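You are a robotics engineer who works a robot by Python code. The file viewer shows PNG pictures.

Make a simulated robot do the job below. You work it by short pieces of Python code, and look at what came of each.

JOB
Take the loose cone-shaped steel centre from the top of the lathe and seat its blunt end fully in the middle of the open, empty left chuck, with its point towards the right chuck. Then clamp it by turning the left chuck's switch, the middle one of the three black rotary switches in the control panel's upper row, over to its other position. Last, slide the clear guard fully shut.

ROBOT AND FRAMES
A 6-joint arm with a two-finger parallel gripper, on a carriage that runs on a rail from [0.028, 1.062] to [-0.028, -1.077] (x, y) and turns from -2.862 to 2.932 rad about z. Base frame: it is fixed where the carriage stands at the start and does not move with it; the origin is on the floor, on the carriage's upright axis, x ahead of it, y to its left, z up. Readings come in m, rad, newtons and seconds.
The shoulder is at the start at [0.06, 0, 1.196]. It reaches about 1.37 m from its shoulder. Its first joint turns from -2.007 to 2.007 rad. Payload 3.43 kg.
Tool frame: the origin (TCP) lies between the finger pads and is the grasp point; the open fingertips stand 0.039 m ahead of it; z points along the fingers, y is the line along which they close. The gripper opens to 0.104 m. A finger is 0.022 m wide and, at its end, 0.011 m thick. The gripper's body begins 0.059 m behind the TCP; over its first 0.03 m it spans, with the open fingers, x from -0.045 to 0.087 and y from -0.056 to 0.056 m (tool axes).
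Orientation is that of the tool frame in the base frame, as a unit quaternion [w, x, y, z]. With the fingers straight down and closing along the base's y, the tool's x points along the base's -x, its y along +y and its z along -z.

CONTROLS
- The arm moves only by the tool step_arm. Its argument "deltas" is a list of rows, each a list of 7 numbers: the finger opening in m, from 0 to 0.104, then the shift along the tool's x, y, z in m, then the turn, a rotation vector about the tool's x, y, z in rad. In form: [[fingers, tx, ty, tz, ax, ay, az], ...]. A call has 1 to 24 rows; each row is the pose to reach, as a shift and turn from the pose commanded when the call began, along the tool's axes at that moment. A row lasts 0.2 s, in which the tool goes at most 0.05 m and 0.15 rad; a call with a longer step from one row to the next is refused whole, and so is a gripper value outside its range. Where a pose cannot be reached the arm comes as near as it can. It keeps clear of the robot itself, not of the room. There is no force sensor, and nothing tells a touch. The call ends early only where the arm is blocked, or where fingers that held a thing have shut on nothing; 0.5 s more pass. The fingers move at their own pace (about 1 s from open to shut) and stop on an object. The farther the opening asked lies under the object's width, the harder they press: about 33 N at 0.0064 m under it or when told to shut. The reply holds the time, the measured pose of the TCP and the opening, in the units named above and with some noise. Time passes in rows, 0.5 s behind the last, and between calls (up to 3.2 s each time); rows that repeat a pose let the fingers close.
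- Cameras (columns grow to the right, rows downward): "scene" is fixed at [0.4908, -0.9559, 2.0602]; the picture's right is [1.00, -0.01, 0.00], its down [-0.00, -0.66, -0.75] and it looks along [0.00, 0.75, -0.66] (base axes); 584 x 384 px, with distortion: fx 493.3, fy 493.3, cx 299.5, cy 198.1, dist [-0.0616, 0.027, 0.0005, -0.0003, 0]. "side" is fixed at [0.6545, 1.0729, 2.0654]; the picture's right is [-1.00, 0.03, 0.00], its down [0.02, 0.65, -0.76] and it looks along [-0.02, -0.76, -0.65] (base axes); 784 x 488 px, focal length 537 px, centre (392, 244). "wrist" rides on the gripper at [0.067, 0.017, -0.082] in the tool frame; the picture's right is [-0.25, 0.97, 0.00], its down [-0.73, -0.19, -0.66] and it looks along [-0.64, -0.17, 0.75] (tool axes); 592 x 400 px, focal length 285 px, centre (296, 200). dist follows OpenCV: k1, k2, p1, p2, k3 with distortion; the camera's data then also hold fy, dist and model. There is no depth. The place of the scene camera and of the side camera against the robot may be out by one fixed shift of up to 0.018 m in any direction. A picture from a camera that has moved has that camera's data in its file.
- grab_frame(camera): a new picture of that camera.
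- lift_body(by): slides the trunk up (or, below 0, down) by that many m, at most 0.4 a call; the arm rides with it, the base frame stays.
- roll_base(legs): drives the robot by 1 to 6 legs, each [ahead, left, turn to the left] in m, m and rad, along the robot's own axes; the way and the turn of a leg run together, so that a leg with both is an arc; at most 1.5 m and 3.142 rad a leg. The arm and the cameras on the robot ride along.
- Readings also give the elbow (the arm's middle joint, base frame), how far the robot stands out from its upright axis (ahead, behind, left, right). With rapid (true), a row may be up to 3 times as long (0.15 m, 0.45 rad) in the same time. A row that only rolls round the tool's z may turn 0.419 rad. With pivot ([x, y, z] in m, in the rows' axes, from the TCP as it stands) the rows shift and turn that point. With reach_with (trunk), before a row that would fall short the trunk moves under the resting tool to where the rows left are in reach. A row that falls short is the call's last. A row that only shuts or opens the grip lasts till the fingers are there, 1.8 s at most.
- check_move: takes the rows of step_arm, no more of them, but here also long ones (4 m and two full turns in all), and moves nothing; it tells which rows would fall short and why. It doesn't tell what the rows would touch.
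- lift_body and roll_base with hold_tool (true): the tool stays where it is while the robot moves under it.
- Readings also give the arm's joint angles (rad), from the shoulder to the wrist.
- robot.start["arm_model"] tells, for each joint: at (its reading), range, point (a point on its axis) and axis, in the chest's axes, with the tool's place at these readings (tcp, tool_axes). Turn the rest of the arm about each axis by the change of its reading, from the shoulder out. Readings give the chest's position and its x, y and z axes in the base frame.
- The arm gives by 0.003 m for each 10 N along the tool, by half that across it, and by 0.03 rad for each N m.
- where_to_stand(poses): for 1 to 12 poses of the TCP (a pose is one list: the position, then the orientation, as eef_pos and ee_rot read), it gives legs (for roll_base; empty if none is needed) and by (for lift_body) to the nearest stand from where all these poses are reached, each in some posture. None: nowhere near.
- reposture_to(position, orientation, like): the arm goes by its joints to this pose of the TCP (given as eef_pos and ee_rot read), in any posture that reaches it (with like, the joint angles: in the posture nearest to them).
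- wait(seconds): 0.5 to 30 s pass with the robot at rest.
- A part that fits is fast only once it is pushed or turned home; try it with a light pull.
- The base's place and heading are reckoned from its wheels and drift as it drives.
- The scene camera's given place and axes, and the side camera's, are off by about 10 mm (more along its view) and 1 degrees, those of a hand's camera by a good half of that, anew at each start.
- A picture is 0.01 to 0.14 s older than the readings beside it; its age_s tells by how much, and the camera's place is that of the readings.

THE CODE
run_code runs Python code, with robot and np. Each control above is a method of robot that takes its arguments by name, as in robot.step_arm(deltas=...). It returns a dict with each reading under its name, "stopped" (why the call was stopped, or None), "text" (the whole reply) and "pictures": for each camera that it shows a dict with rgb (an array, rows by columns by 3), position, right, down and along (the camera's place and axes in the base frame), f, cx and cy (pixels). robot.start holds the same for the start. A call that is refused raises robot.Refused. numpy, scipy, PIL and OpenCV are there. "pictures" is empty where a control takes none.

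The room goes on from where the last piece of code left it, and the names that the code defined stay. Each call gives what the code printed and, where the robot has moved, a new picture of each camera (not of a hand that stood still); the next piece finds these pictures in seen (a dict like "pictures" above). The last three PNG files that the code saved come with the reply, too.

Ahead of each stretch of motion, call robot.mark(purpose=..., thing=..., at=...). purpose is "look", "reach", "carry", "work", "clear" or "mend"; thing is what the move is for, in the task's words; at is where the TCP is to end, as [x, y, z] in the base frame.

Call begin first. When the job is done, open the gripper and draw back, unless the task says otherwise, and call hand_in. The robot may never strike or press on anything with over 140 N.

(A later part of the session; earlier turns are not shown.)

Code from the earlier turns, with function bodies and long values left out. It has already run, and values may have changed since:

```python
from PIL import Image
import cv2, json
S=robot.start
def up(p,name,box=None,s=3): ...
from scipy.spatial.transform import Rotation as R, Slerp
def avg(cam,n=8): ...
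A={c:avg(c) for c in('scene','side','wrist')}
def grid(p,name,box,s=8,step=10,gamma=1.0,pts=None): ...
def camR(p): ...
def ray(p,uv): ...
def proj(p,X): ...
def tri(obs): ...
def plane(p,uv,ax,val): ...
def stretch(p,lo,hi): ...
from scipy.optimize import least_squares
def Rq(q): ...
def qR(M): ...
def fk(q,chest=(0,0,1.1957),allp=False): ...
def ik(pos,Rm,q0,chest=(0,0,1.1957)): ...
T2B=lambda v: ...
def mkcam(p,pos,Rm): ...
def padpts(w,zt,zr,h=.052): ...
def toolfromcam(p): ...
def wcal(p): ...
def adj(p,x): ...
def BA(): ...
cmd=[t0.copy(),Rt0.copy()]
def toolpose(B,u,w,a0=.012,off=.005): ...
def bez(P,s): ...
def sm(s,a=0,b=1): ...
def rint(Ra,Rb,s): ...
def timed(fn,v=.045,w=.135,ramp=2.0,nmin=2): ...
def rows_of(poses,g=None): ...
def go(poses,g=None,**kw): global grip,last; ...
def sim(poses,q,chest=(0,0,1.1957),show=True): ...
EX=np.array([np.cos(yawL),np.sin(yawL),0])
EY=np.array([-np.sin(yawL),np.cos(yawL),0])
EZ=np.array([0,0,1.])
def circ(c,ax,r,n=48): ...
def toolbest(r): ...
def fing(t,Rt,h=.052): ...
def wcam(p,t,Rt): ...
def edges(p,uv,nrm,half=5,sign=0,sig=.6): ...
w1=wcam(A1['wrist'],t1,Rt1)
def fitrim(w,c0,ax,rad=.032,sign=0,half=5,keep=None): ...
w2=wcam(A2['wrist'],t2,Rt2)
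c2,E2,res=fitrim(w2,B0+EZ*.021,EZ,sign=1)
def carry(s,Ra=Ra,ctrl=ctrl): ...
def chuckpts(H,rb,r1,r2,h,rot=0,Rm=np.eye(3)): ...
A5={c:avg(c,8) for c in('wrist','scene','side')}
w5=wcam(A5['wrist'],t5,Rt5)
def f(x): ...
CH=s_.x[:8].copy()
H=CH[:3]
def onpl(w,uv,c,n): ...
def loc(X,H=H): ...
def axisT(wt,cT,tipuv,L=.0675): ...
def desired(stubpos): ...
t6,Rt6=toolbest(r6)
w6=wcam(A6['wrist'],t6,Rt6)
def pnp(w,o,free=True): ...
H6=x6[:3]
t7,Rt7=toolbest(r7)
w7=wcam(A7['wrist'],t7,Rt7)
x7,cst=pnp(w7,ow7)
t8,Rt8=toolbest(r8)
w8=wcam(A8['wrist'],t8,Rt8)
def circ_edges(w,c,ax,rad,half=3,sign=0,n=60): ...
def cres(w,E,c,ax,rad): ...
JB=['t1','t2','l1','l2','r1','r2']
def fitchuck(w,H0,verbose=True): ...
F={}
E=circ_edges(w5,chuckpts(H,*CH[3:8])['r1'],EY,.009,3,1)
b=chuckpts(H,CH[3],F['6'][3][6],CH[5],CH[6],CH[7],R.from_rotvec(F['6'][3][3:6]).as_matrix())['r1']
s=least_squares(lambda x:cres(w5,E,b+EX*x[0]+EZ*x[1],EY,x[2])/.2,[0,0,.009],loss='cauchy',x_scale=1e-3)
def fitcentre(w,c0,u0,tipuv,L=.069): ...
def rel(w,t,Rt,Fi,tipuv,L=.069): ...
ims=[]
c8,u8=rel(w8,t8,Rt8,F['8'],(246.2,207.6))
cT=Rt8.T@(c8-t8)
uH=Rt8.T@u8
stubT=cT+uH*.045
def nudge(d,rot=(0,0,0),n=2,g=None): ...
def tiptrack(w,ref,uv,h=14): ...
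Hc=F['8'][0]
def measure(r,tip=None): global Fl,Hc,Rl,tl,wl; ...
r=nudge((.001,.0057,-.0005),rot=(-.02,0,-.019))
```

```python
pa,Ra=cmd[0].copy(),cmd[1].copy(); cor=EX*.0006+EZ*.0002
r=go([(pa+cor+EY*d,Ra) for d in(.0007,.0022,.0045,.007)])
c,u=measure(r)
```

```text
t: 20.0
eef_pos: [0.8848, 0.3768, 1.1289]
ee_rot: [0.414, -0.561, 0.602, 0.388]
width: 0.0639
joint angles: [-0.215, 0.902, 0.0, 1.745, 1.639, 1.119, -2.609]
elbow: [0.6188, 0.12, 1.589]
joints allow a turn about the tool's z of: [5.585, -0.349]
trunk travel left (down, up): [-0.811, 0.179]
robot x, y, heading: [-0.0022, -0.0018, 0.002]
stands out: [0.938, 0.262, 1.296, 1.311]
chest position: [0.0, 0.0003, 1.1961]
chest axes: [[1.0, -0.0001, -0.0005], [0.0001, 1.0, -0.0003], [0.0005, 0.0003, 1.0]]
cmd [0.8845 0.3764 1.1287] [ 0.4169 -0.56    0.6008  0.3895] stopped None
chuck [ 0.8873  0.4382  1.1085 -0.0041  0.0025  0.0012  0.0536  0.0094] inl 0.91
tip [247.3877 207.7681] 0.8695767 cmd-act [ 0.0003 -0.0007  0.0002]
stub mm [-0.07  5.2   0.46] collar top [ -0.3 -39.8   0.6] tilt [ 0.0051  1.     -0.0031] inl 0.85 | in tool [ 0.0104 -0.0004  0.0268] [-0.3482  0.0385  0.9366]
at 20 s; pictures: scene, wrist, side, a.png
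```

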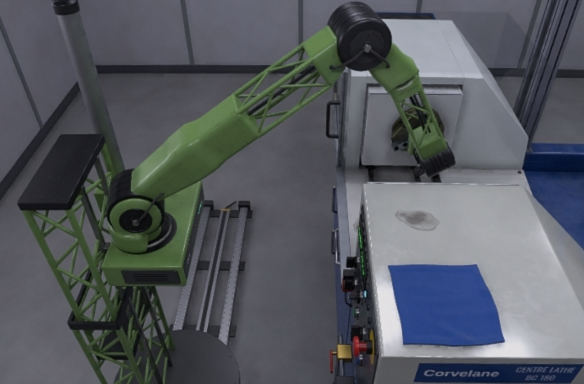

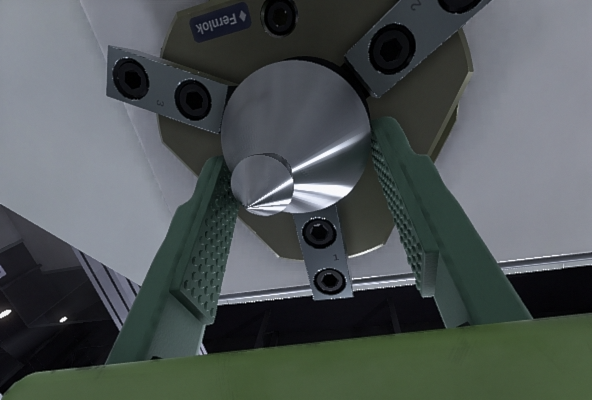

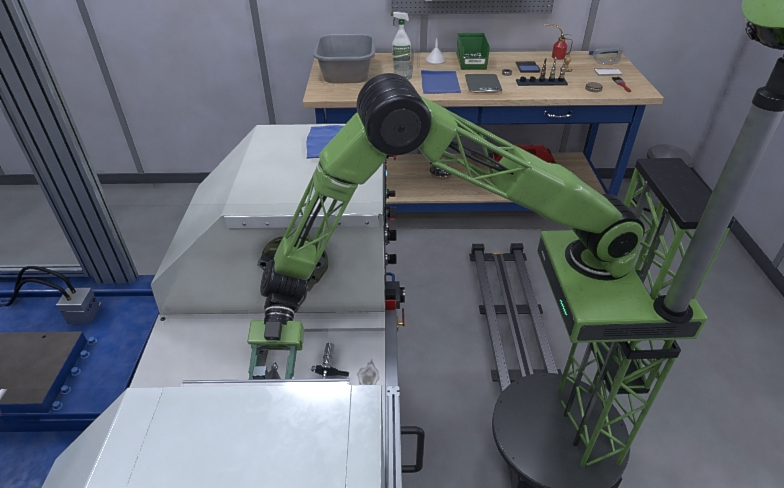

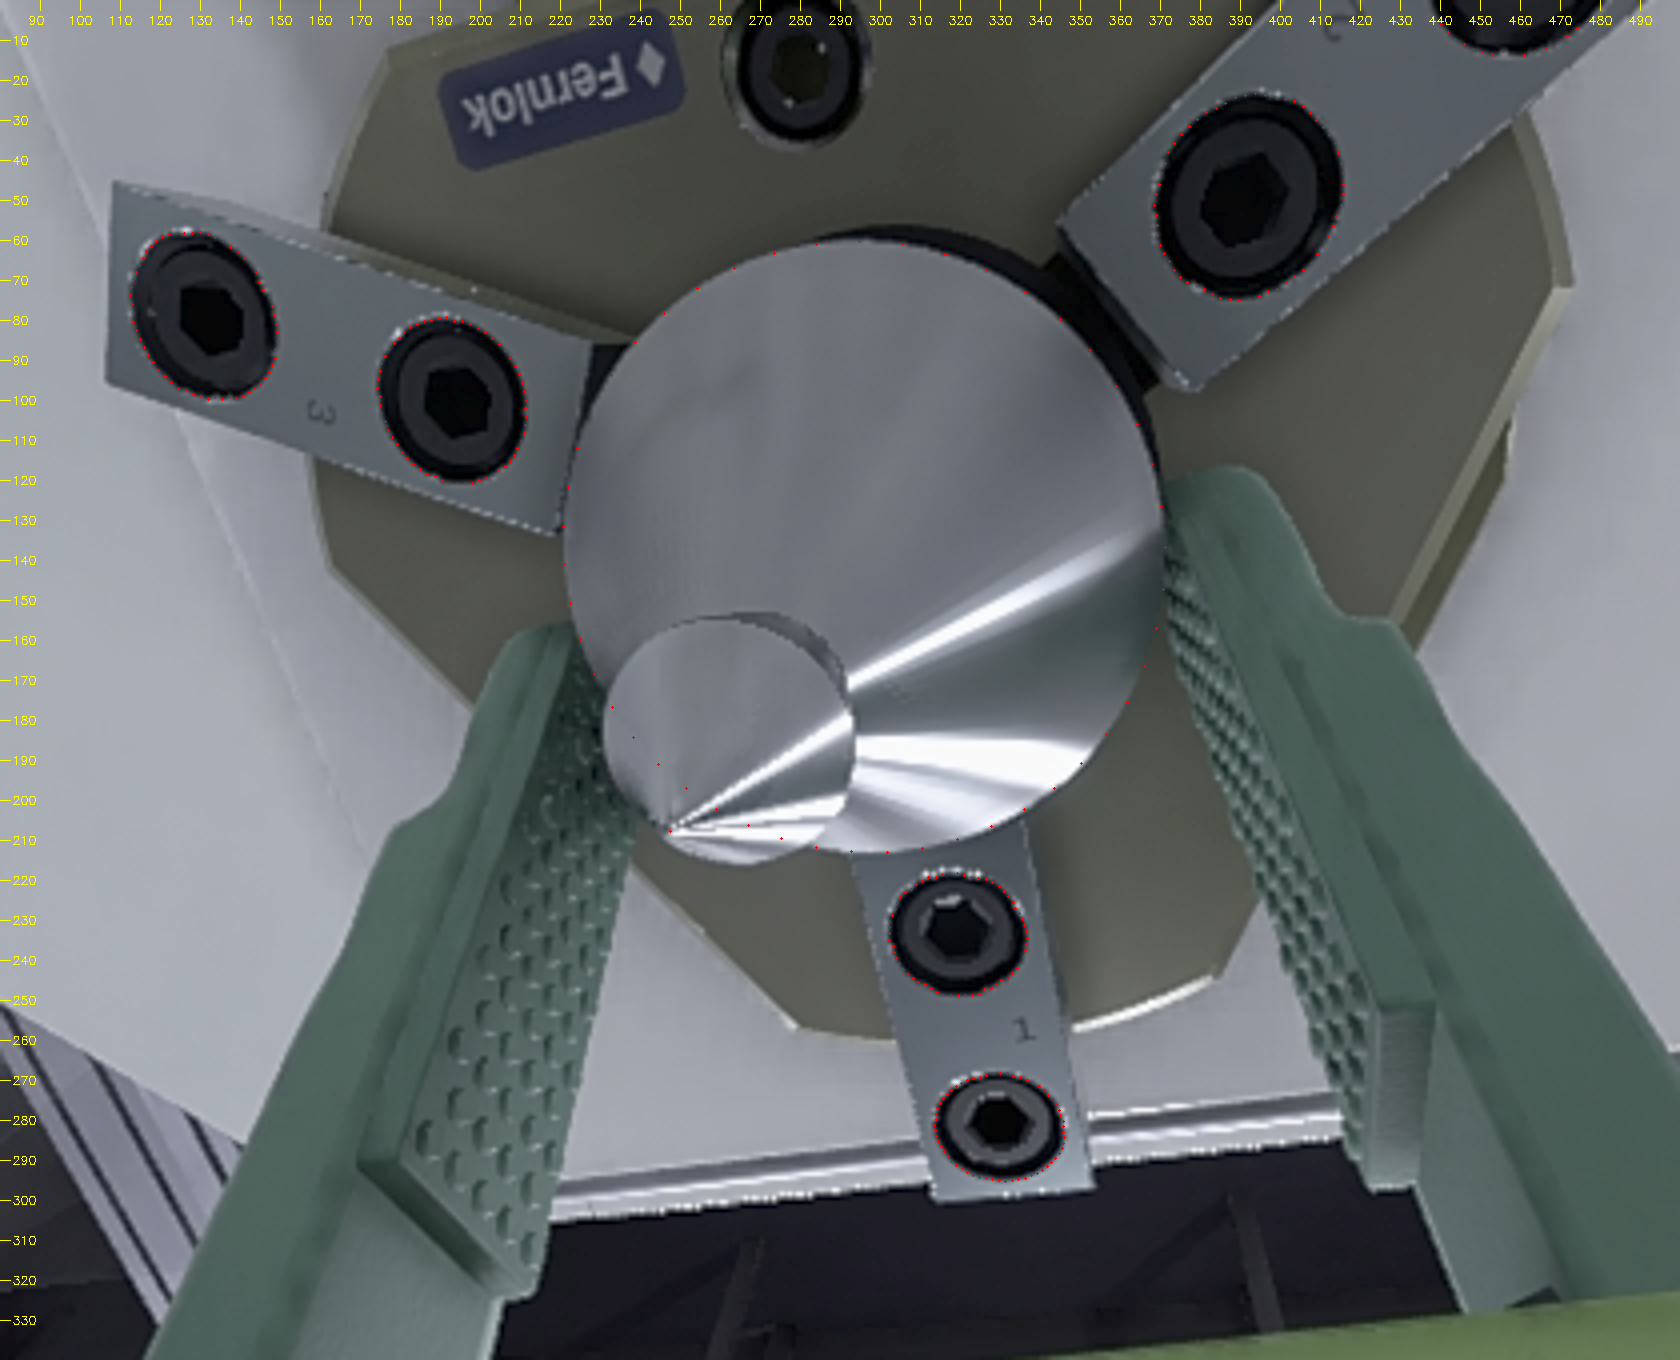

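```python
pa,Ra=cmd[0].copy(),cmd[1].copy(); cor=EX*.0001-EZ*.0002
r=go([(pa+cor+EY*d,Ra) for d in(.002,.006,.0105,.015,.0185,.0205,.0215)])
c,u=measure(r)
```

```text
t: 21.5
eef_pos: [0.8852, 0.3952, 1.126]
ee_rot: [0.414, -0.562, 0.602, 0.388]
width: 0.0639
joint angles: [-0.237, 0.908, 0.0, 1.731, 1.653, 1.108, -2.599]
elbow: [0.6144, 0.136, 1.5862]
joints allow a turn about the tool's z of: [5.585, -0.349]
trunk travel left (down, up): [-0.811, 0.179]
robot x, y, heading: [-0.0022, -0.0019, 0.002]
stands out: [0.938, 0.263, 1.296, 1.31]
chest position: [-0.0002, 0.0, 1.1961]
chest axes: [[1.0, -0.0004, -0.0004], [0.0004, 1.0, 0.0], [0.0004, 0.0, 1.0]]
cmd [0.8851 0.3979 1.1285] [ 0.4169 -0.56    0.6008  0.3895] stopped None
chuck [ 0.8873  0.4374  1.1074 -0.0056  0.0025  0.0033  0.0535  0.0094] inl 0.86
tip [246.2963 207.5757] 0.98081475 cmd-act [0.0004 0.0022 0.0019]
stub mm [-0.17 24.57 -0.25] collar top [ -0.35 -20.43  -0.19] tilt [ 0.0039  1.     -0.0012] inl 0.89 | in tool [ 0.0104 -0.0004  0.0268] [-0.3491  0.0408  0.9362]
at 22 s; pictures: scene, wrist, side, a.png
```

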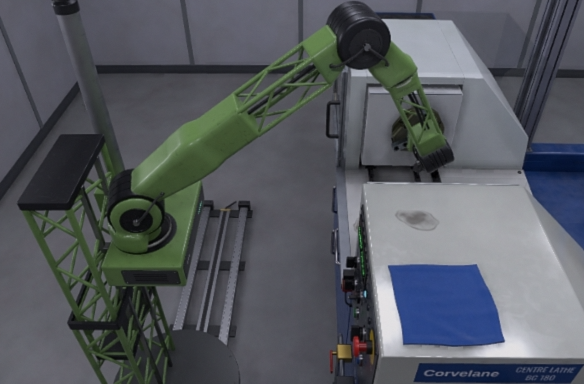

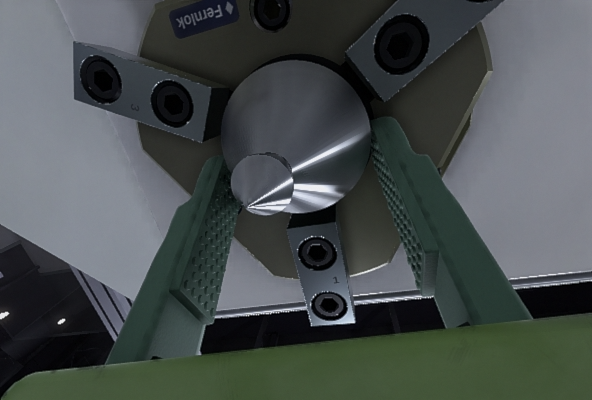

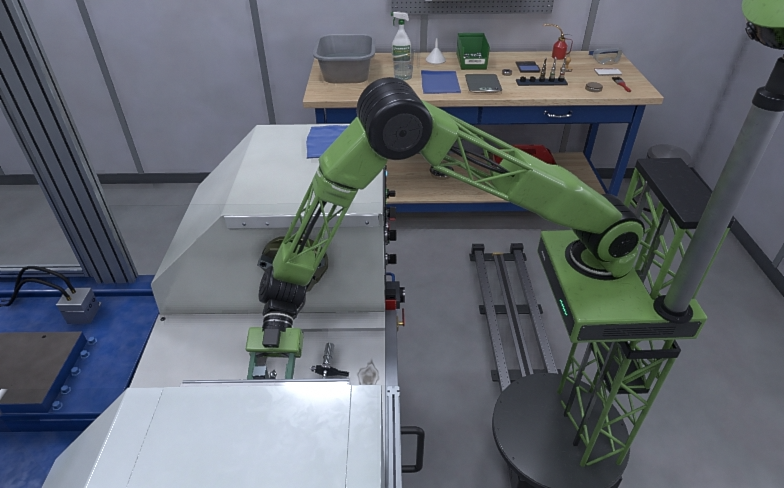

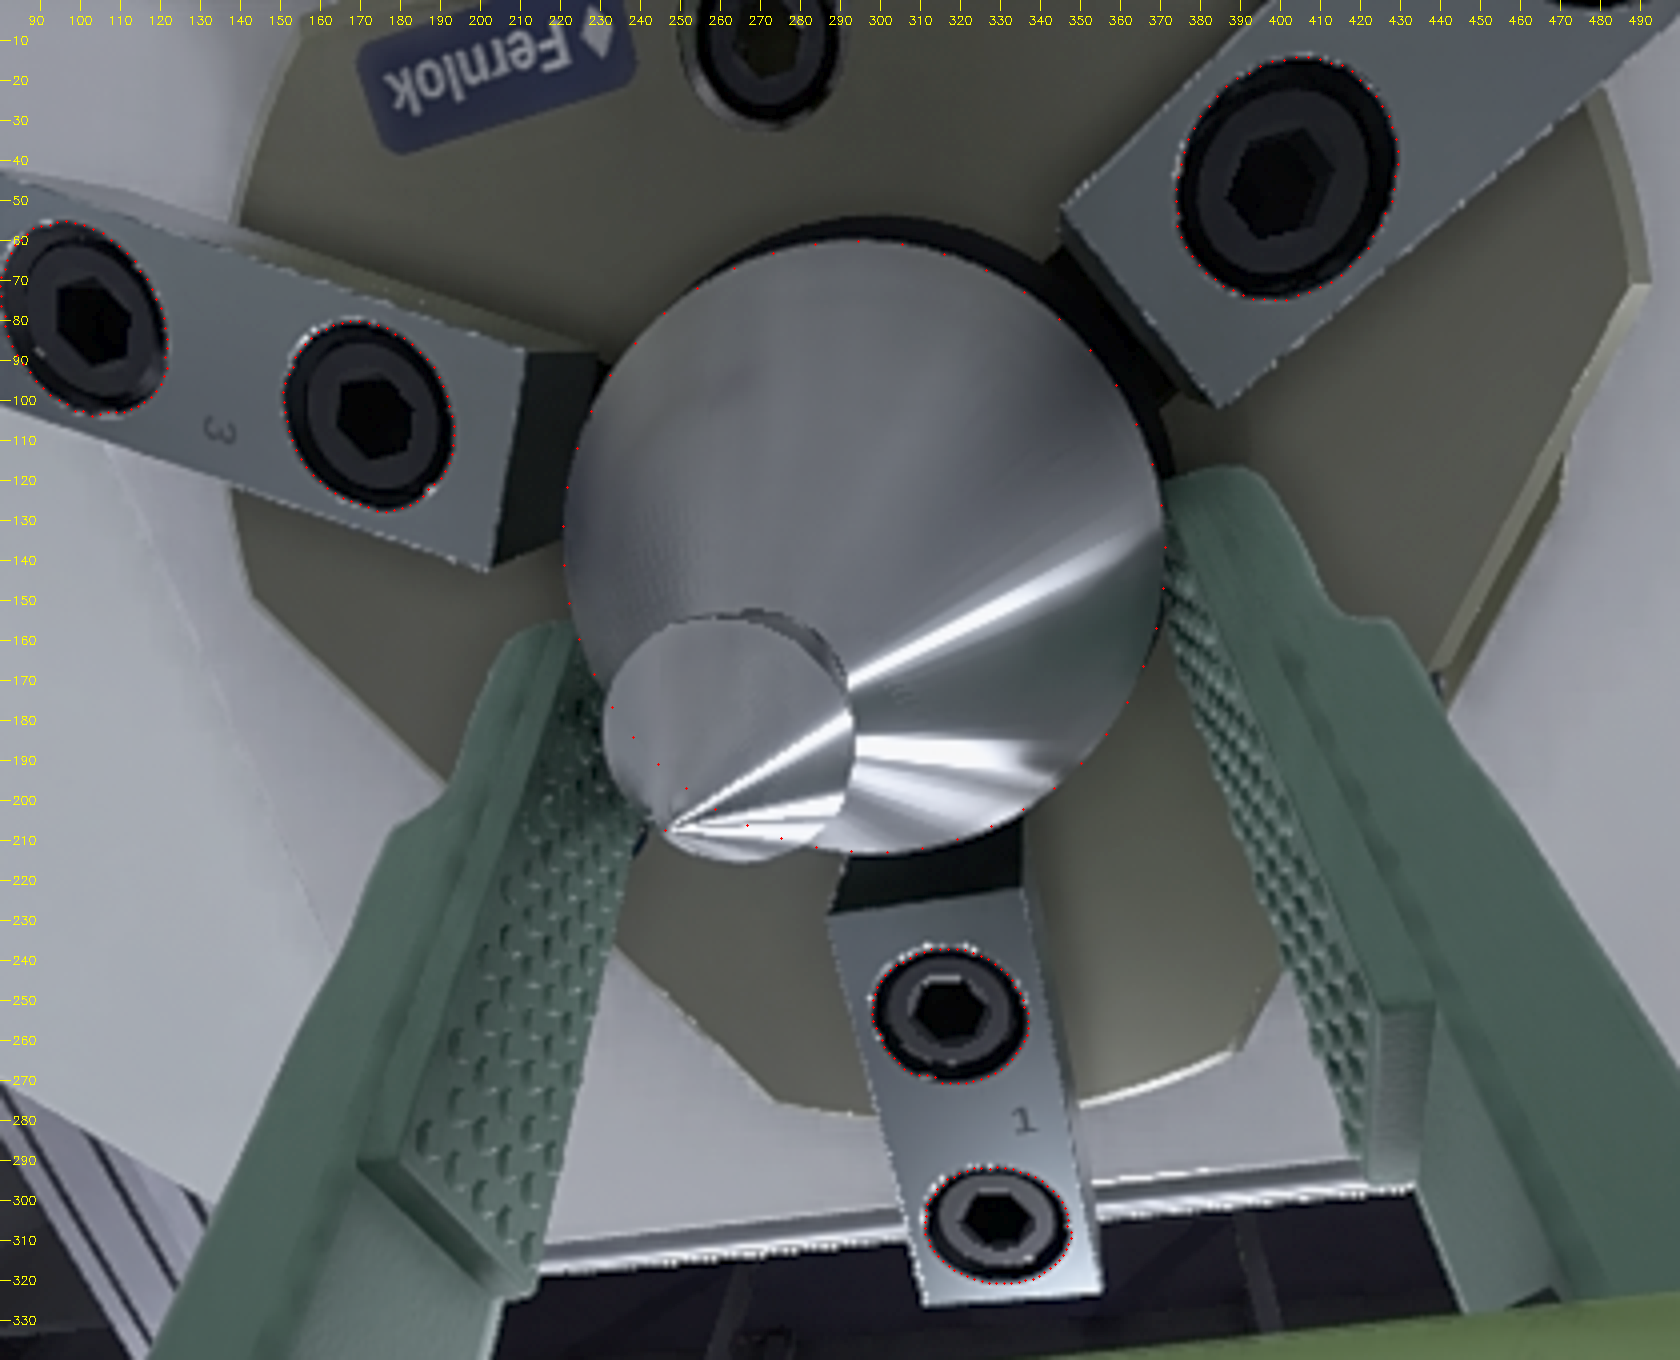

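```python
pa,Ra=cmd[0].copy(),cmd[1].copy()
r=go([(pa+EY*d-EZ*d*.1,Ra) for d in(.0025,.0045)])
c,u=measure(r)
```

```text
t: 22.3
eef_pos: [0.8855, 0.3953, 1.1262]
ee_rot: [0.413, -0.563, 0.602, 0.388]
width: 0.0639
joint angles: [-0.237, 0.908, 0.0, 1.728, 1.649, 1.105, -2.595]
elbow: [0.6144, 0.136, 1.5862]
joints allow a turn about the tool's z of: [5.585, -0.349]
trunk travel left (down, up): [-0.811, 0.179]
robot x, y, heading: [-0.0022, -0.0019, 0.002]
stands out: [0.938, 0.263, 1.296, 1.31]
chest position: [-0.0001, -0.0004, 1.1965]
chest axes: [[1.0, -0.0006, -0.0003], [0.0006, 1.0, 0.0004], [0.0003, -0.0004, 1.0]]
cmd [0.8853 0.4024 1.128 ] [ 0.4169 -0.56    0.6008  0.3895] stopped None
chuck [ 0.8878  0.437   1.1075 -0.0049  0.0018  0.0055  0.0535  0.0094] inl 0.88
tip [245.8574 206.494 ] 0.94042045 cmd-act [-0.0003  0.0069  0.0011]
stub mm [ 0.18 24.64 -0.1 ] collar top [ -0.04 -20.36  -0.02] tilt [ 0.0049  1.     -0.0017] inl 0.92 | in tool [ 0.0104 -0.0004  0.0267] [-0.3522  0.041   0.935 ]
at 22 s; pictures: scene, wrist, side, a.png
```

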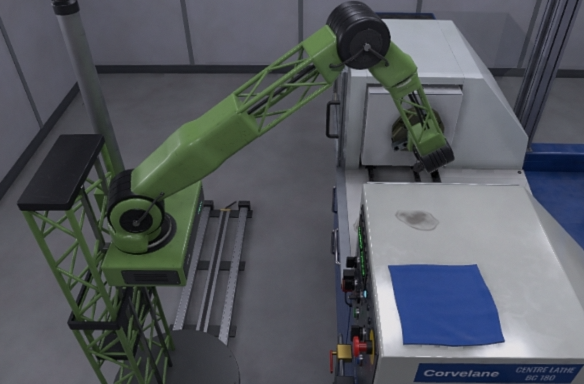

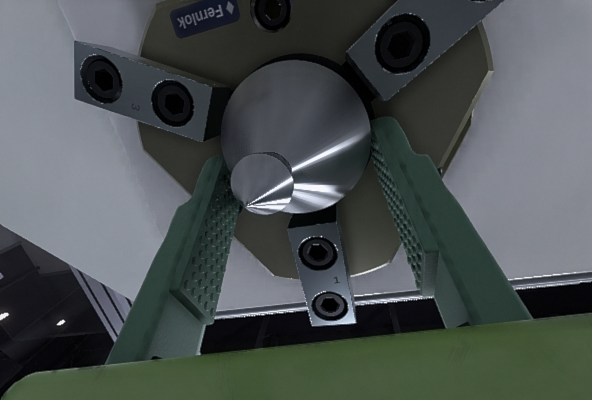

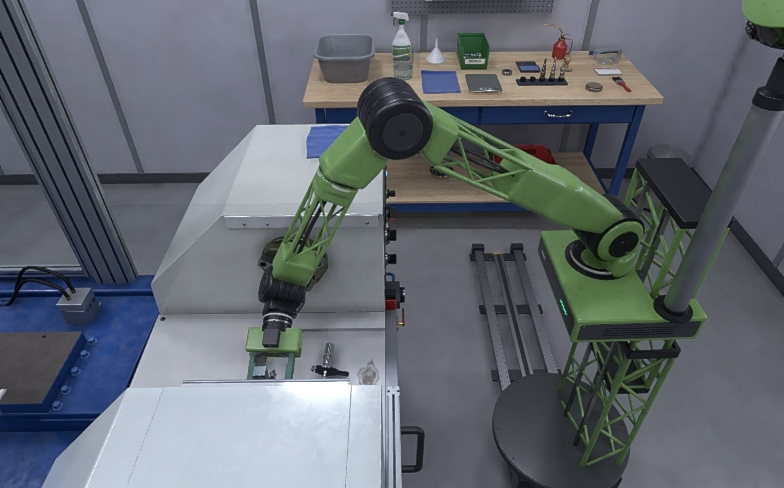

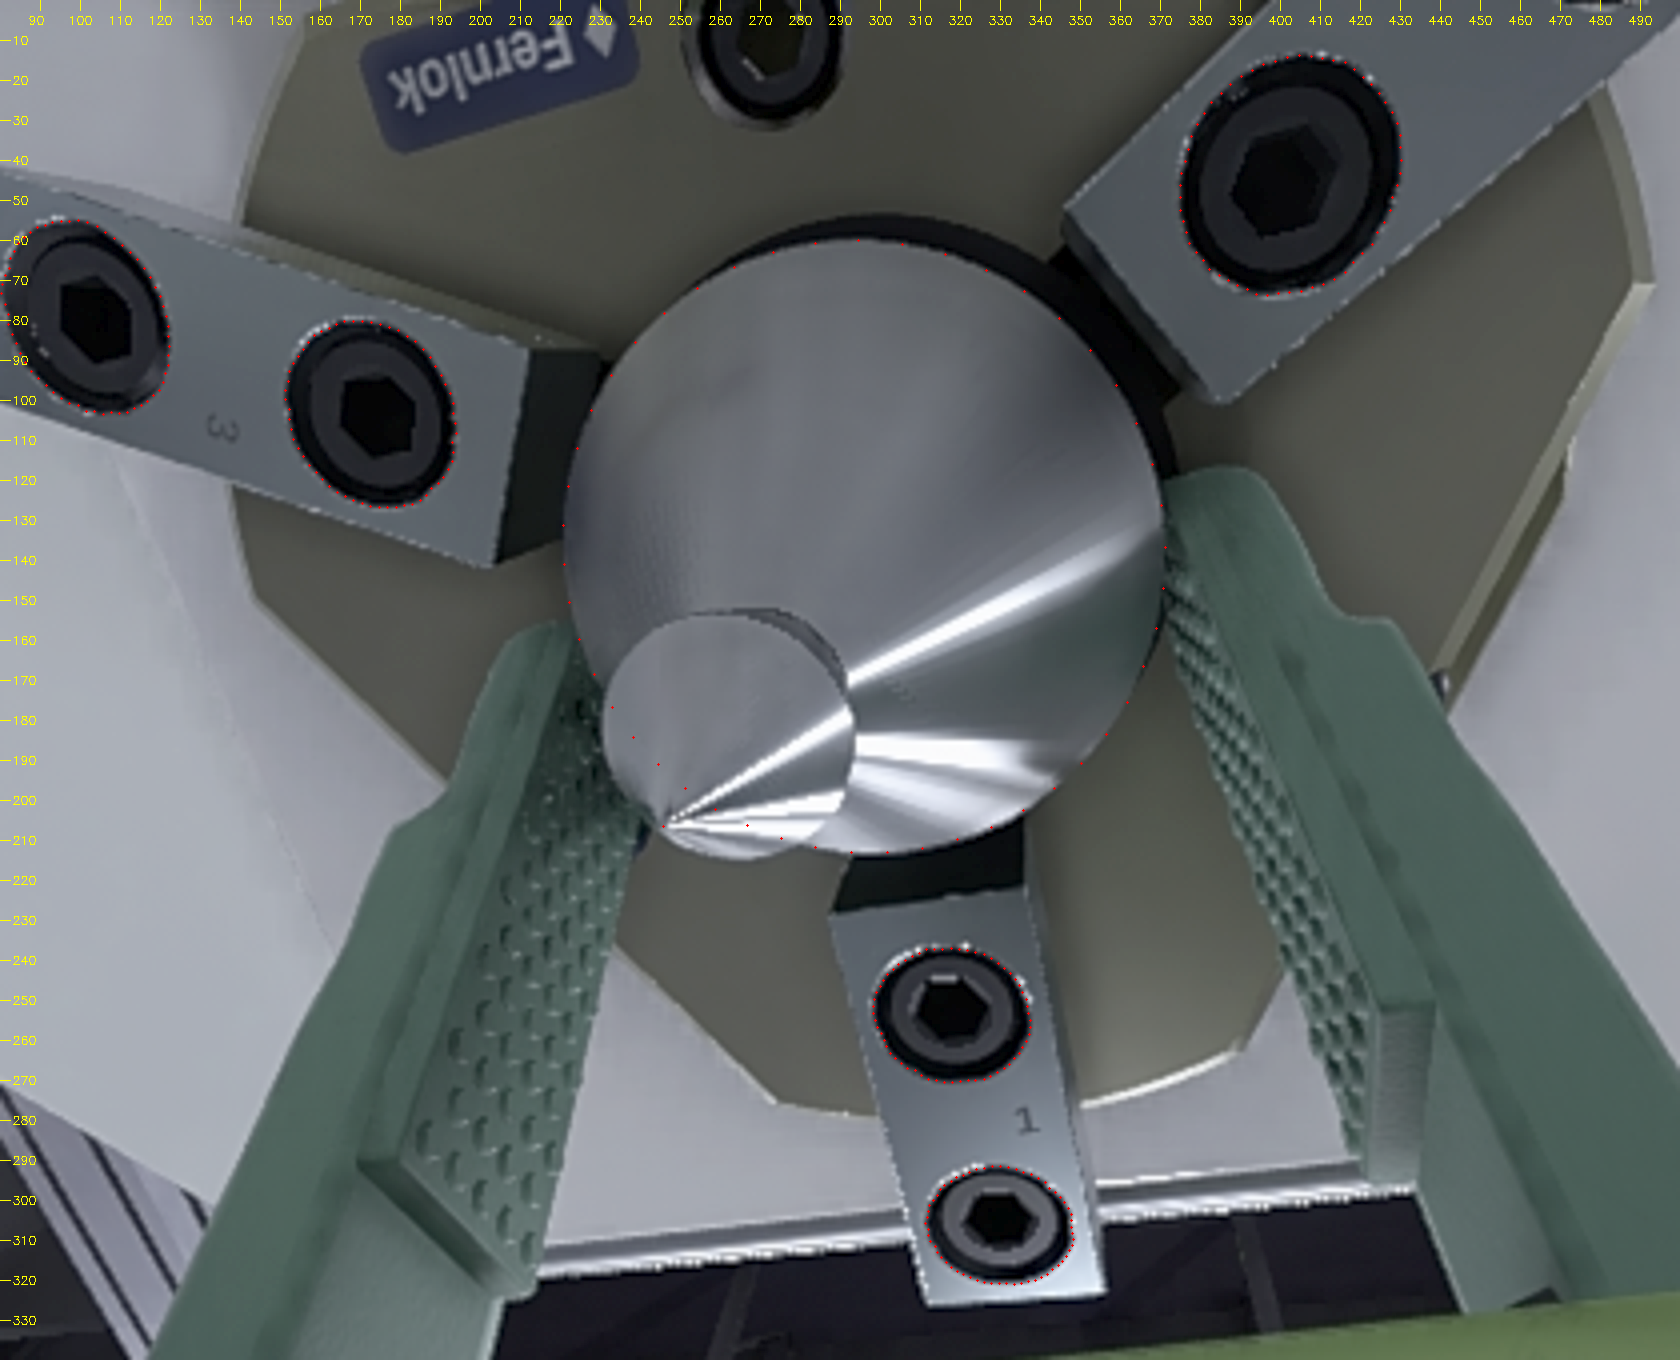

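```python
pa,Ra=cmd[0].copy(),cmd[1].copy()
robot.mark(purpose='clear',thing='cone-shaped steel centre, seated in the left chuck',at=[0.80,0.36,1.23])
pn=pa-EY*.0058-EZ*.0004
r=go([(pn,Ra),(pn,Ra)],[0,.084])
c,u=measure(r)
w0=wcam(A['wrist'],*toolbest(S))
grid(w0,'b.png',(215,210,280,275),s=14,gamma=.45,step=5)
grid(w0,'c.png',(280,160,345,255),s=11,gamma=.45,step=5)
```

```text
t: 24.0
eef_pos: [0.8868, 0.3963, 1.1252]
ee_rot: [0.415, -0.561, 0.601, 0.39]
width: 0.0834
joint angles: [-0.237, 0.911, 0.0, 1.728, 1.656, 1.112, -2.602]
elbow: [0.6189, 0.1356, 1.5816]
joints allow a turn about the tool's z of: [5.585, -0.349]
trunk travel left (down, up): [-0.811, 0.179]
robot x, y, heading: [-0.0022, -0.0018, 0.002]
stands out: [0.942, 0.263, 1.296, 1.311]
chest position: [-0.0002, -0.0008, 1.1959]
chest axes: [[1.0, 0.0, -0.0001], [0.0, 1.0, 0.0], [0.0001, 0.0, 1.0]]
cmd [0.8851 0.3966 1.1276] [ 0.4169 -0.56    0.6008  0.3895] stopped None
chuck [ 0.8886  0.4367  1.1079 -0.0039  0.001   0.002   0.0536  0.0094] inl 0.87
tip [233.1369 196.4745] 0.69089055 cmd-act [-0.001   0.0006  0.002 ]
stub mm [ 0.12 22.09  0.34] collar top [  0.04 -22.85  -1.91] tilt [0.0018 0.9988 0.0499] inl 0.93 | in tool [ 0.0121 -0.0009  0.0237] [-0.3937  0.0411  0.9183]
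at 24 s; pictures: scene, wrist, side, a.png, b.png, c.png
```

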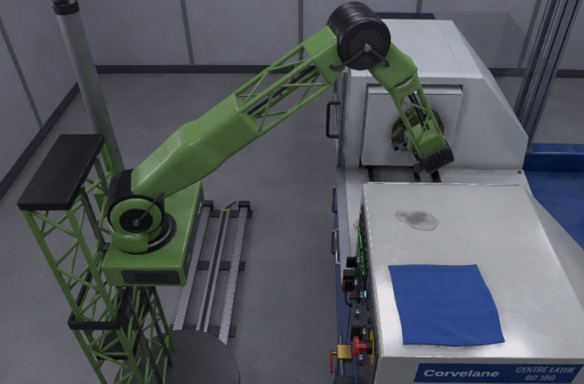

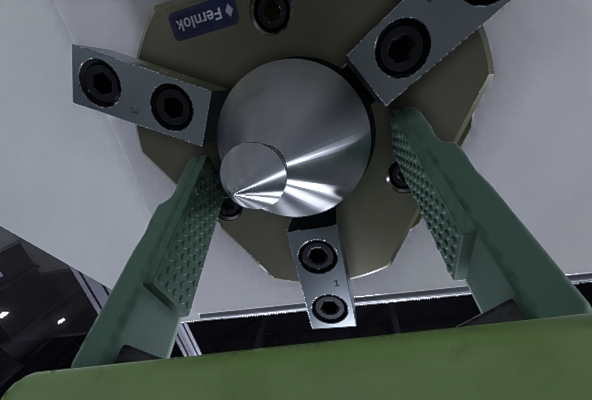

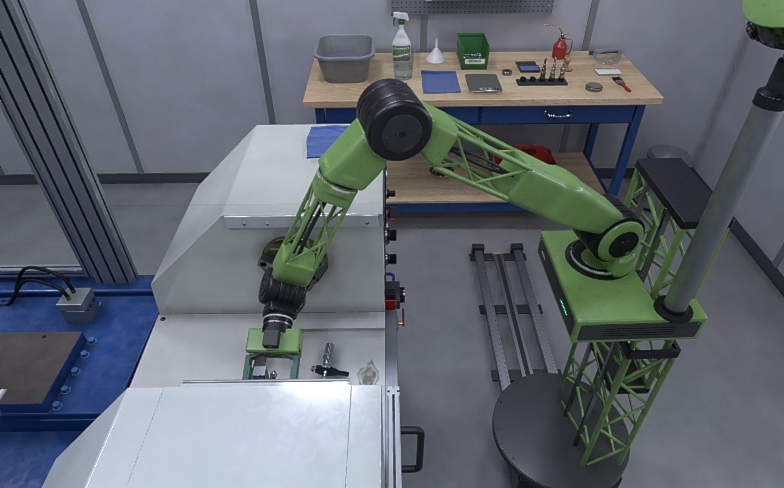

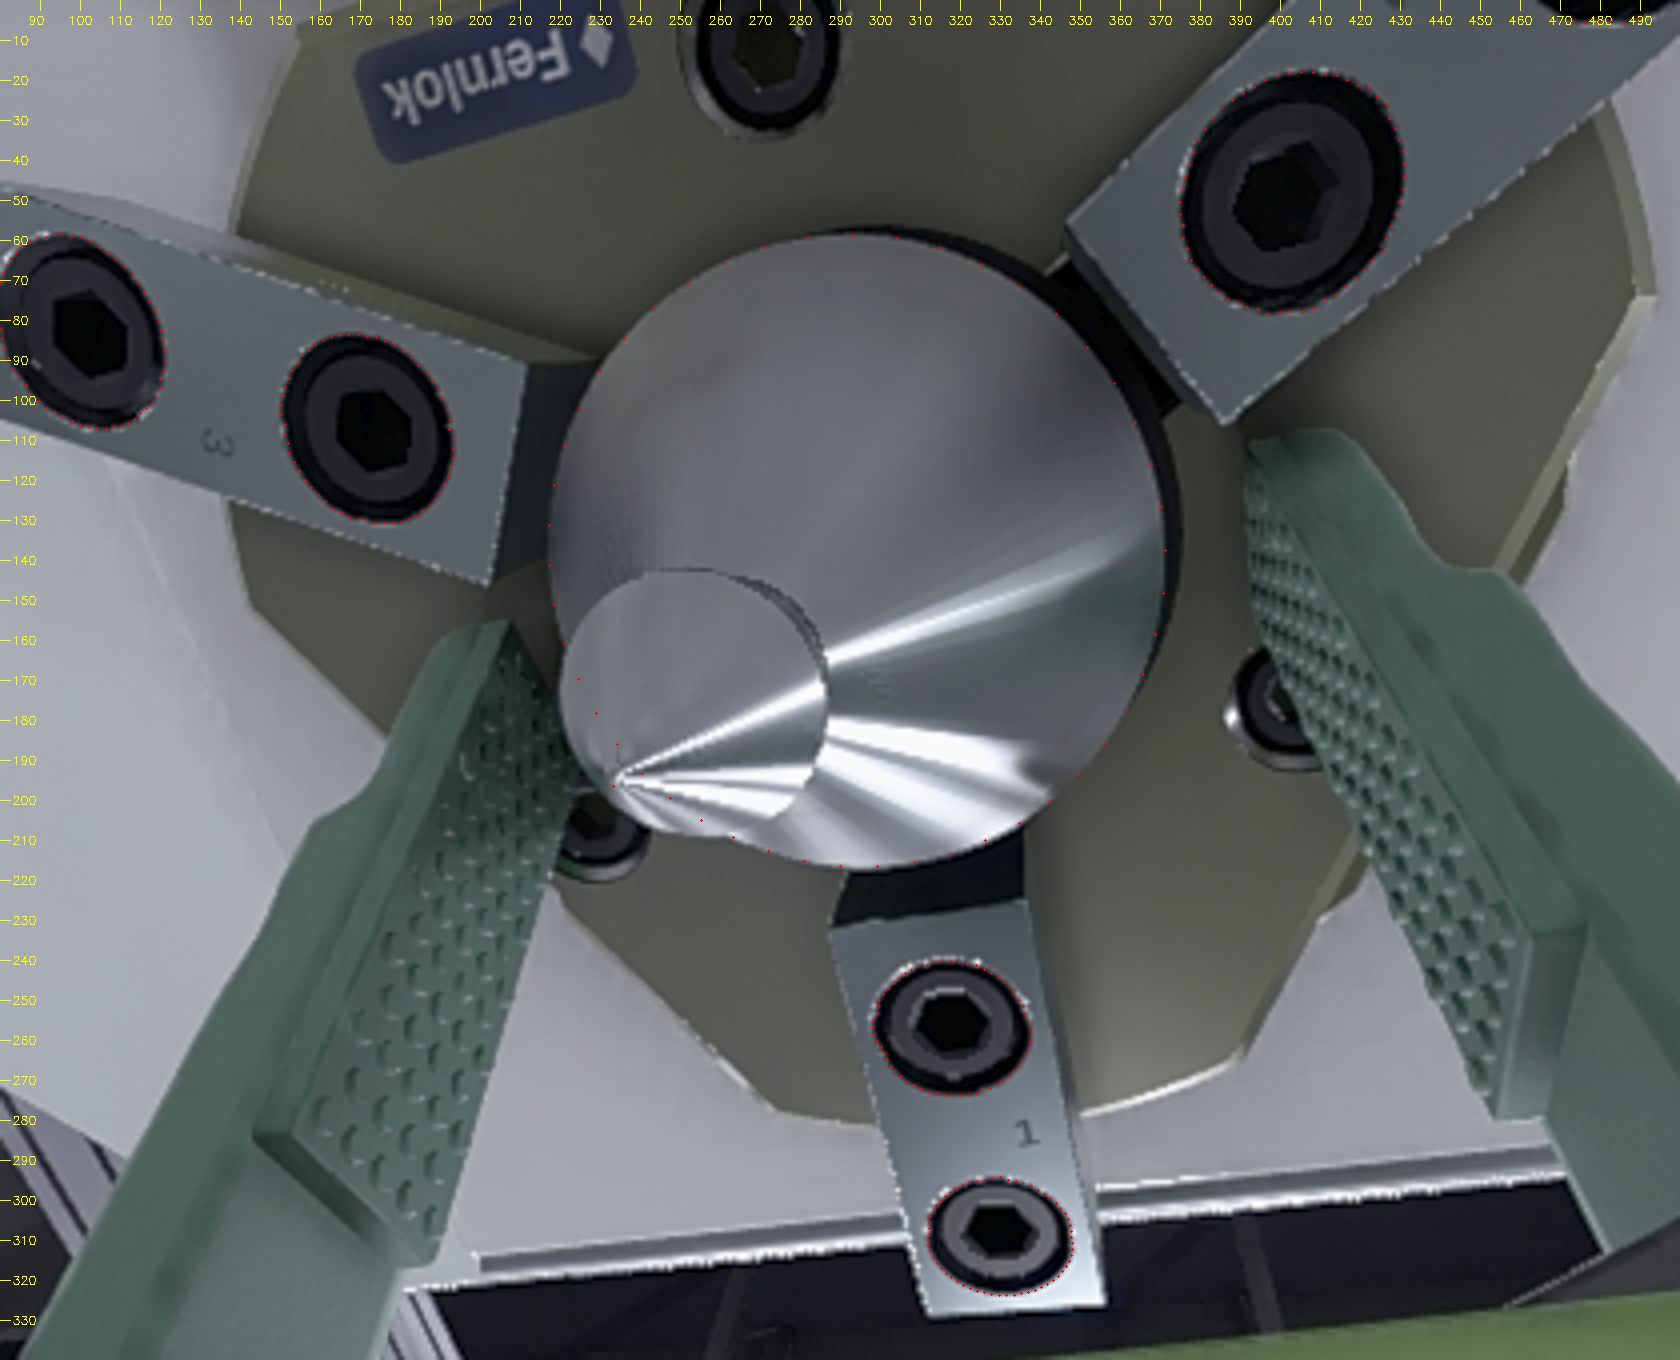

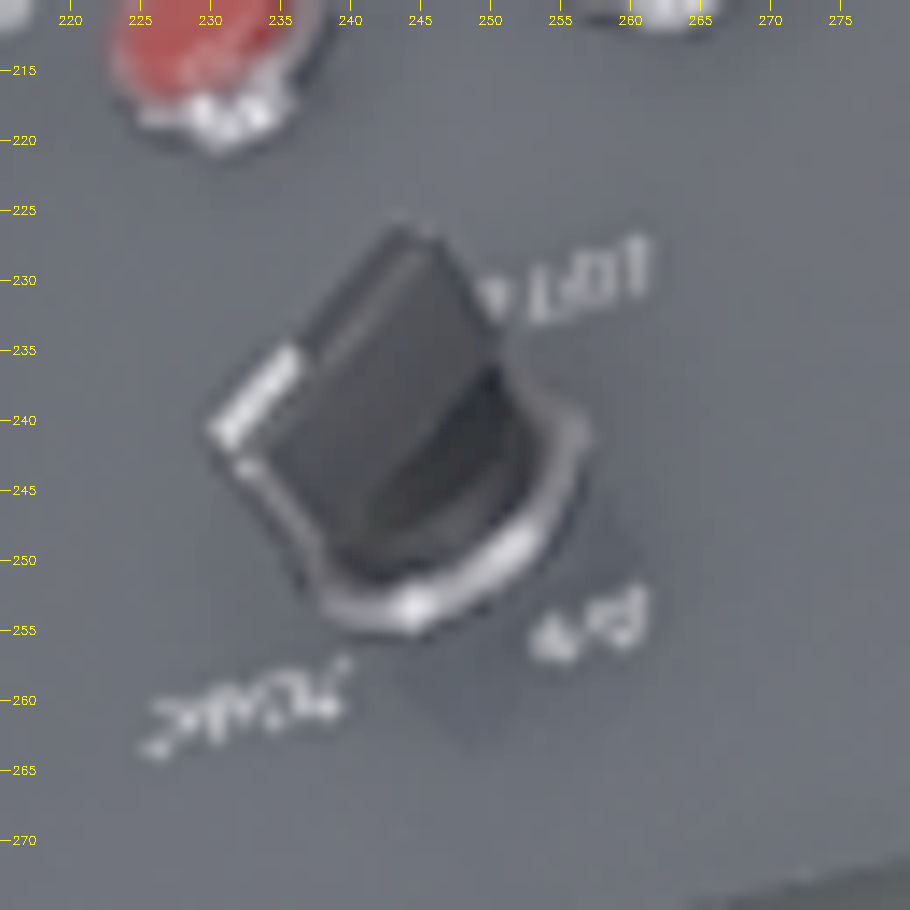

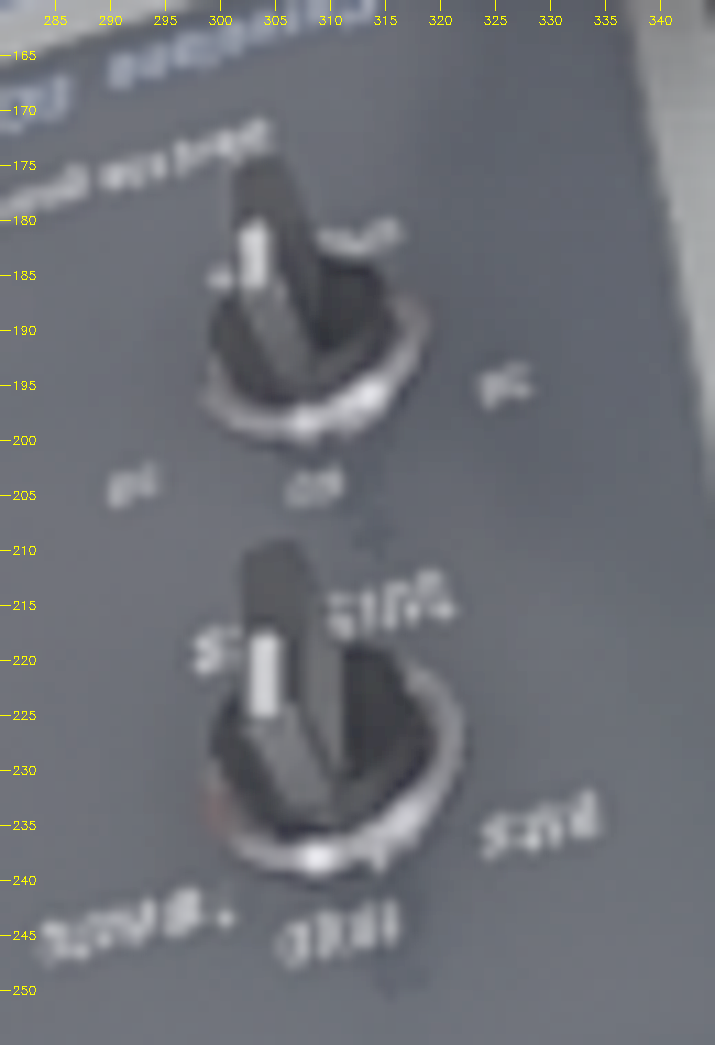

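```python
c,u=measure(r,tip=(233.5,195.7))
r=robot.wait(seconds=1.0); print(r['t'])
c,u=measure(r,tip=(233.5,195.7))
```

```text
chuck [ 0.8886  0.4368  1.1079 -0.0038  0.0009  0.0017  0.0536  0.0094] inl 0.88
tip [233.129  196.4749] 0.6906204 cmd-act [-0.001   0.0006  0.002 ]
stub mm [ 0.17 22.09  0.38] collar top [  0.03 -22.85  -1.93] tilt [0.0031 0.9987 0.0514] inl 0.92 | in tool [ 0.0121 -0.0009  0.0237] [-0.3952  0.0396  0.9177]
25.0
chuck [ 0.8885  0.4367  1.1078 -0.0044  0.0015  0.0023  0.0536  0.0094] inl 0.87
tip [234.0106 195.8206] 0.6737097 cmd-act [-0.0009  0.0006  0.0019]
code20:15: RuntimeWarning: invalid value encountered in sqrt
  o,d=ray(wt,tipuv); b=(cT-o)@d; t=b-np.sqrt(b*b-(cT-o)@(cT-o)+L*L); u=cT-(o+d*t); return u/np.linalg.norm(u)
stub mm [ 0.19 22.11  0.34] collar top [  0.01 -22.83  -1.94] tilt [0.004  0.9987 0.0508] inl 0.88 | in tool [ 0.0122 -0.0009  0.0238] [-0.3941  0.0395  0.9182]
at 25 s; pictures: scene, wrist, side, a.png
```

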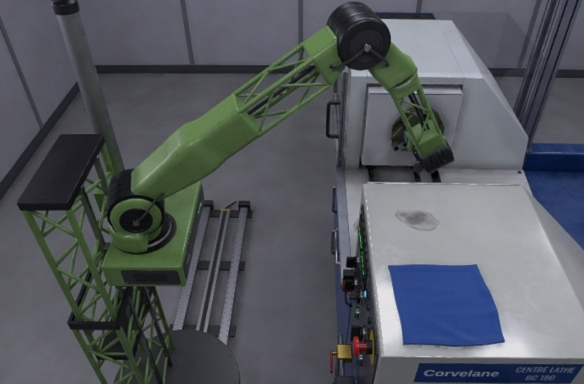

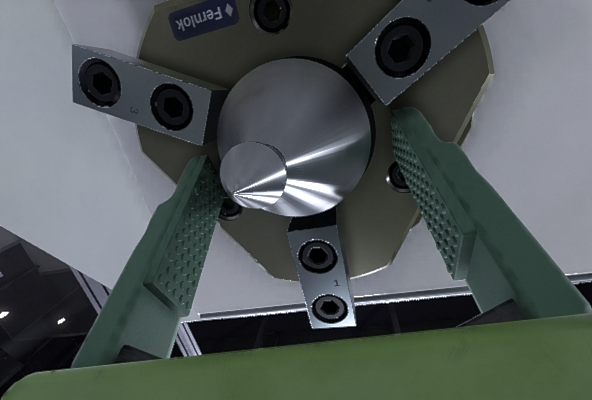

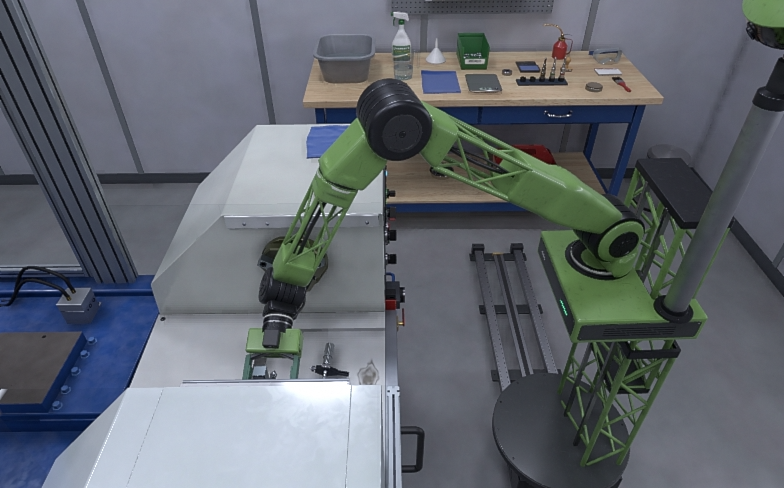

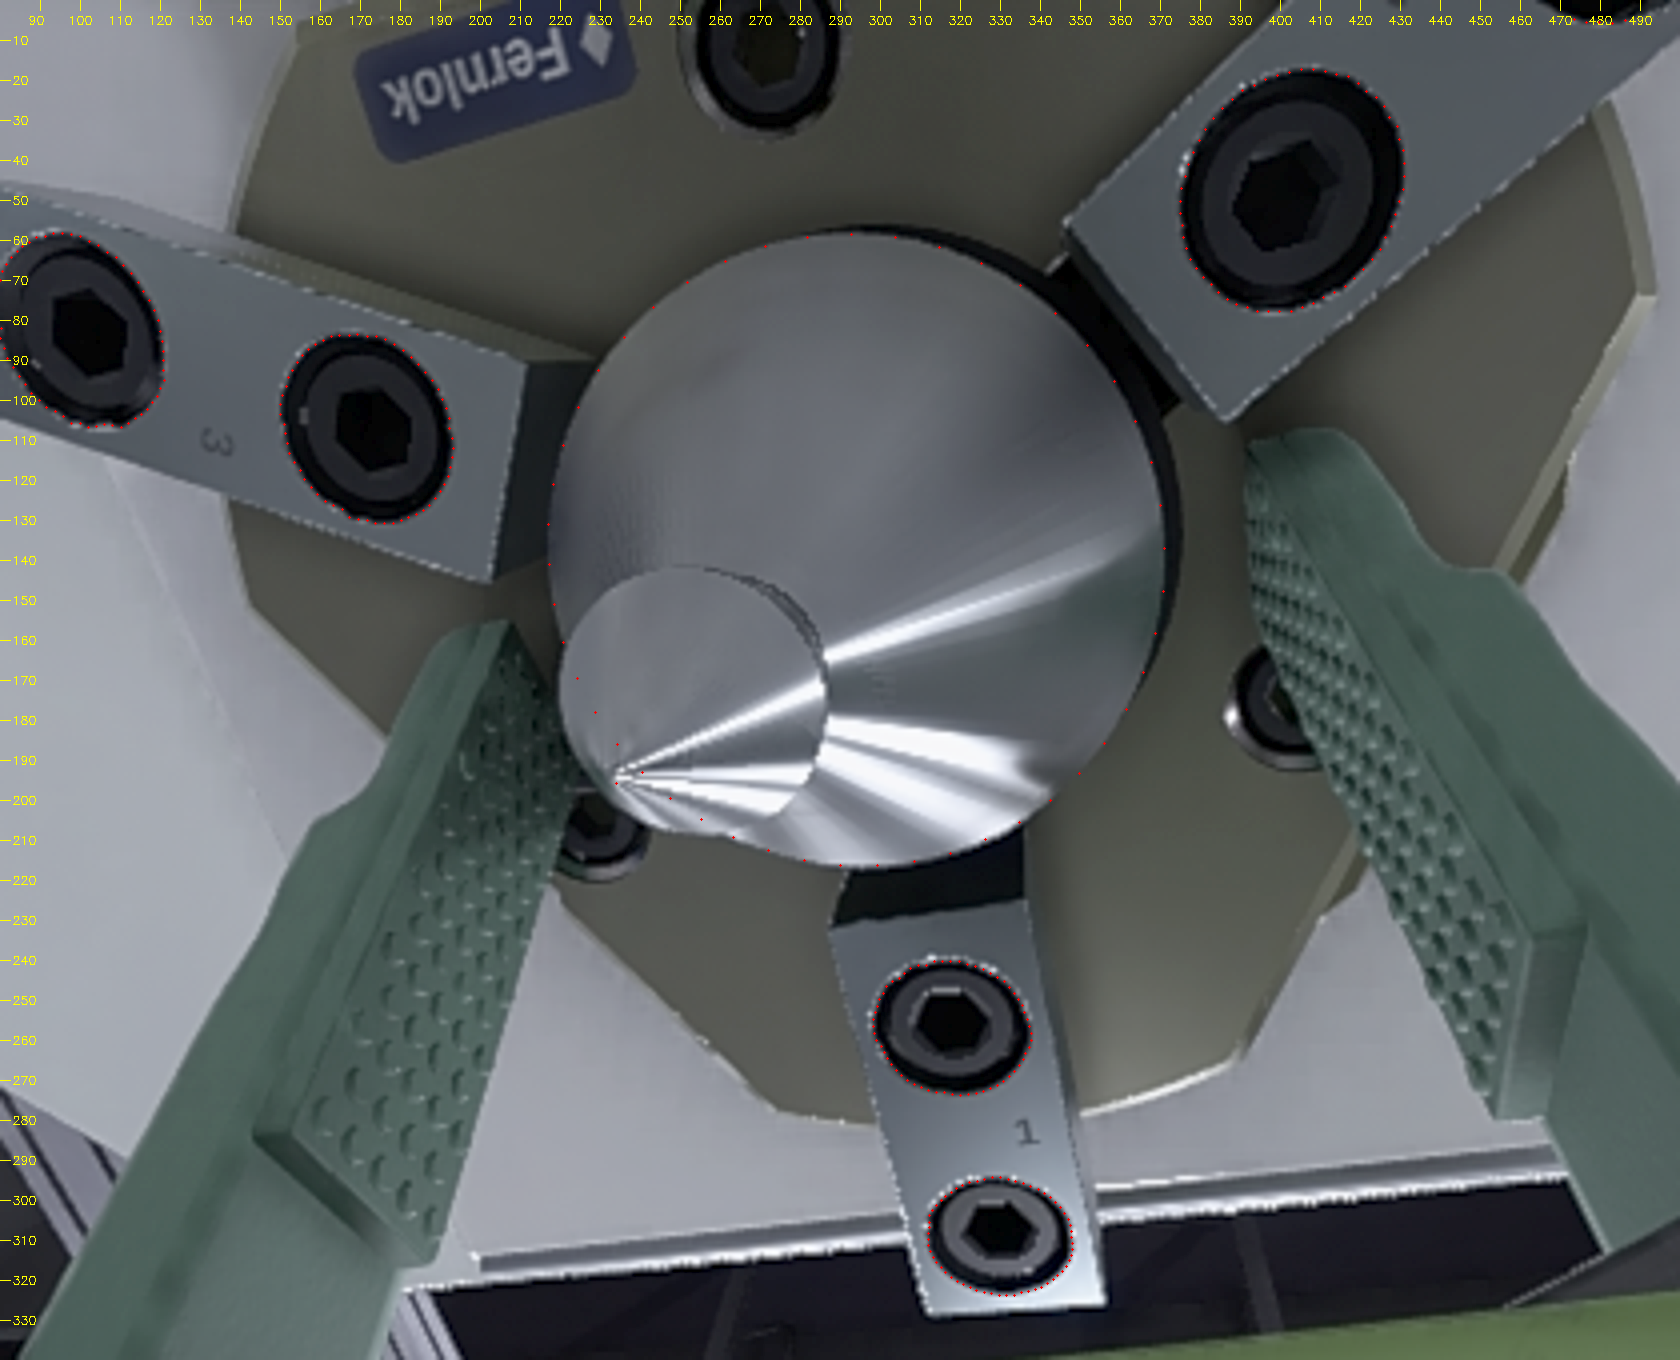

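```python
pa,Ra=cmd[0].copy(),cmd[1].copy()
piv=np.array([.0104,0,.0267]); s0=pa+Ra@piv
ucur=Rl@np.array([-.35,0,.937]); yaw=np.arctan2(ucur@EX,ucur@EY); print(yaw,loc(tl+Rl@piv,Hc))
Rn=R.from_rotvec(EZ*yaw).as_matrix()@Ra
off=loc(tl+Rl@piv,Hc); s0=s0-EX*off[0]+EY*(-.0204-off[1])
at=lambda b:(s0-EY*b-Rn@piv,Rn)
robot.mark(purpose='work',thing='press the centre fully home in the left chuck',at=[float(v) for v in at(.0095)[0]])
r=go([at(.009),at(.019),at(.020),at(.016),at(.012),at(.0095)],[.076,.064,.056,.056,.056,.056])
tl,Rl=toolbest(r); wl=wcam(avg('wrist',12),tl,Rl); Fl=fitchuck(wl,Hc); Hc=Fl[0]
cT=Rl.T@(Hc-Fl[1]*.0204-tl); uH=Rl.T@Fl[1]; tp=proj(wl,Hc-Fl[1]*.0894)[0]; print(tp,cmd[0]-tl)
c,u=rel(wl,tl,Rl,Fl,tp)
grid(wl,'a.png',(130,20,450,300),s=5,pts=np.r_[Fl[2],[tp],proj(wl,circ(c,u,.032))],gamma=.7)
```

```text
0.04115724722879725 [-0.0007 -0.0194 -0.0012]
t: 26.5
eef_pos: [0.887, 0.3828, 1.1273]
ee_rot: [0.405, -0.574, 0.59, 0.398]
width: 0.0561
joint angles: [-0.218, 0.915, 0.0, 1.71, 1.592, 1.138, -2.58]
elbow: [0.6181, 0.124, 1.5816]
joints allow a turn about the tool's z of: [5.585, -0.349]
trunk travel left (down, up): [-0.811, 0.179]
robot x, y, heading: [-0.0022, -0.002, 0.002]
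stands out: [0.949, 0.264, 1.296, 1.31]
chest position: [-0.0005, -0.0013, 1.1959]
chest axes: [[1.0, -0.0007, 0.0002], [0.0007, 1.0, 0.0004], [-0.0002, -0.0004, 1.0]]
cmd [0.8864 0.3861 1.1276] [ 0.4088 -0.5722  0.5891  0.398 ] stopped None
chuck [ 0.8883  0.4373  1.1077 -0.0038  0.0014  0.0006  0.0536  0.0094] inl 0.9
[273.104  184.2014] [-0.0006  0.0042  0.0009]
stub mm [ 0.23 22.33 -2.19] collar top [ -0.08 -22.66  -1.57] tilt [ 0.007   0.9999 -0.0139] inl 0.63 | in tool [0.0076 0.     0.0379] [-0.3386 -0.0075  0.9409]
at 27 s; pictures: scene, wrist, side, a.png
```

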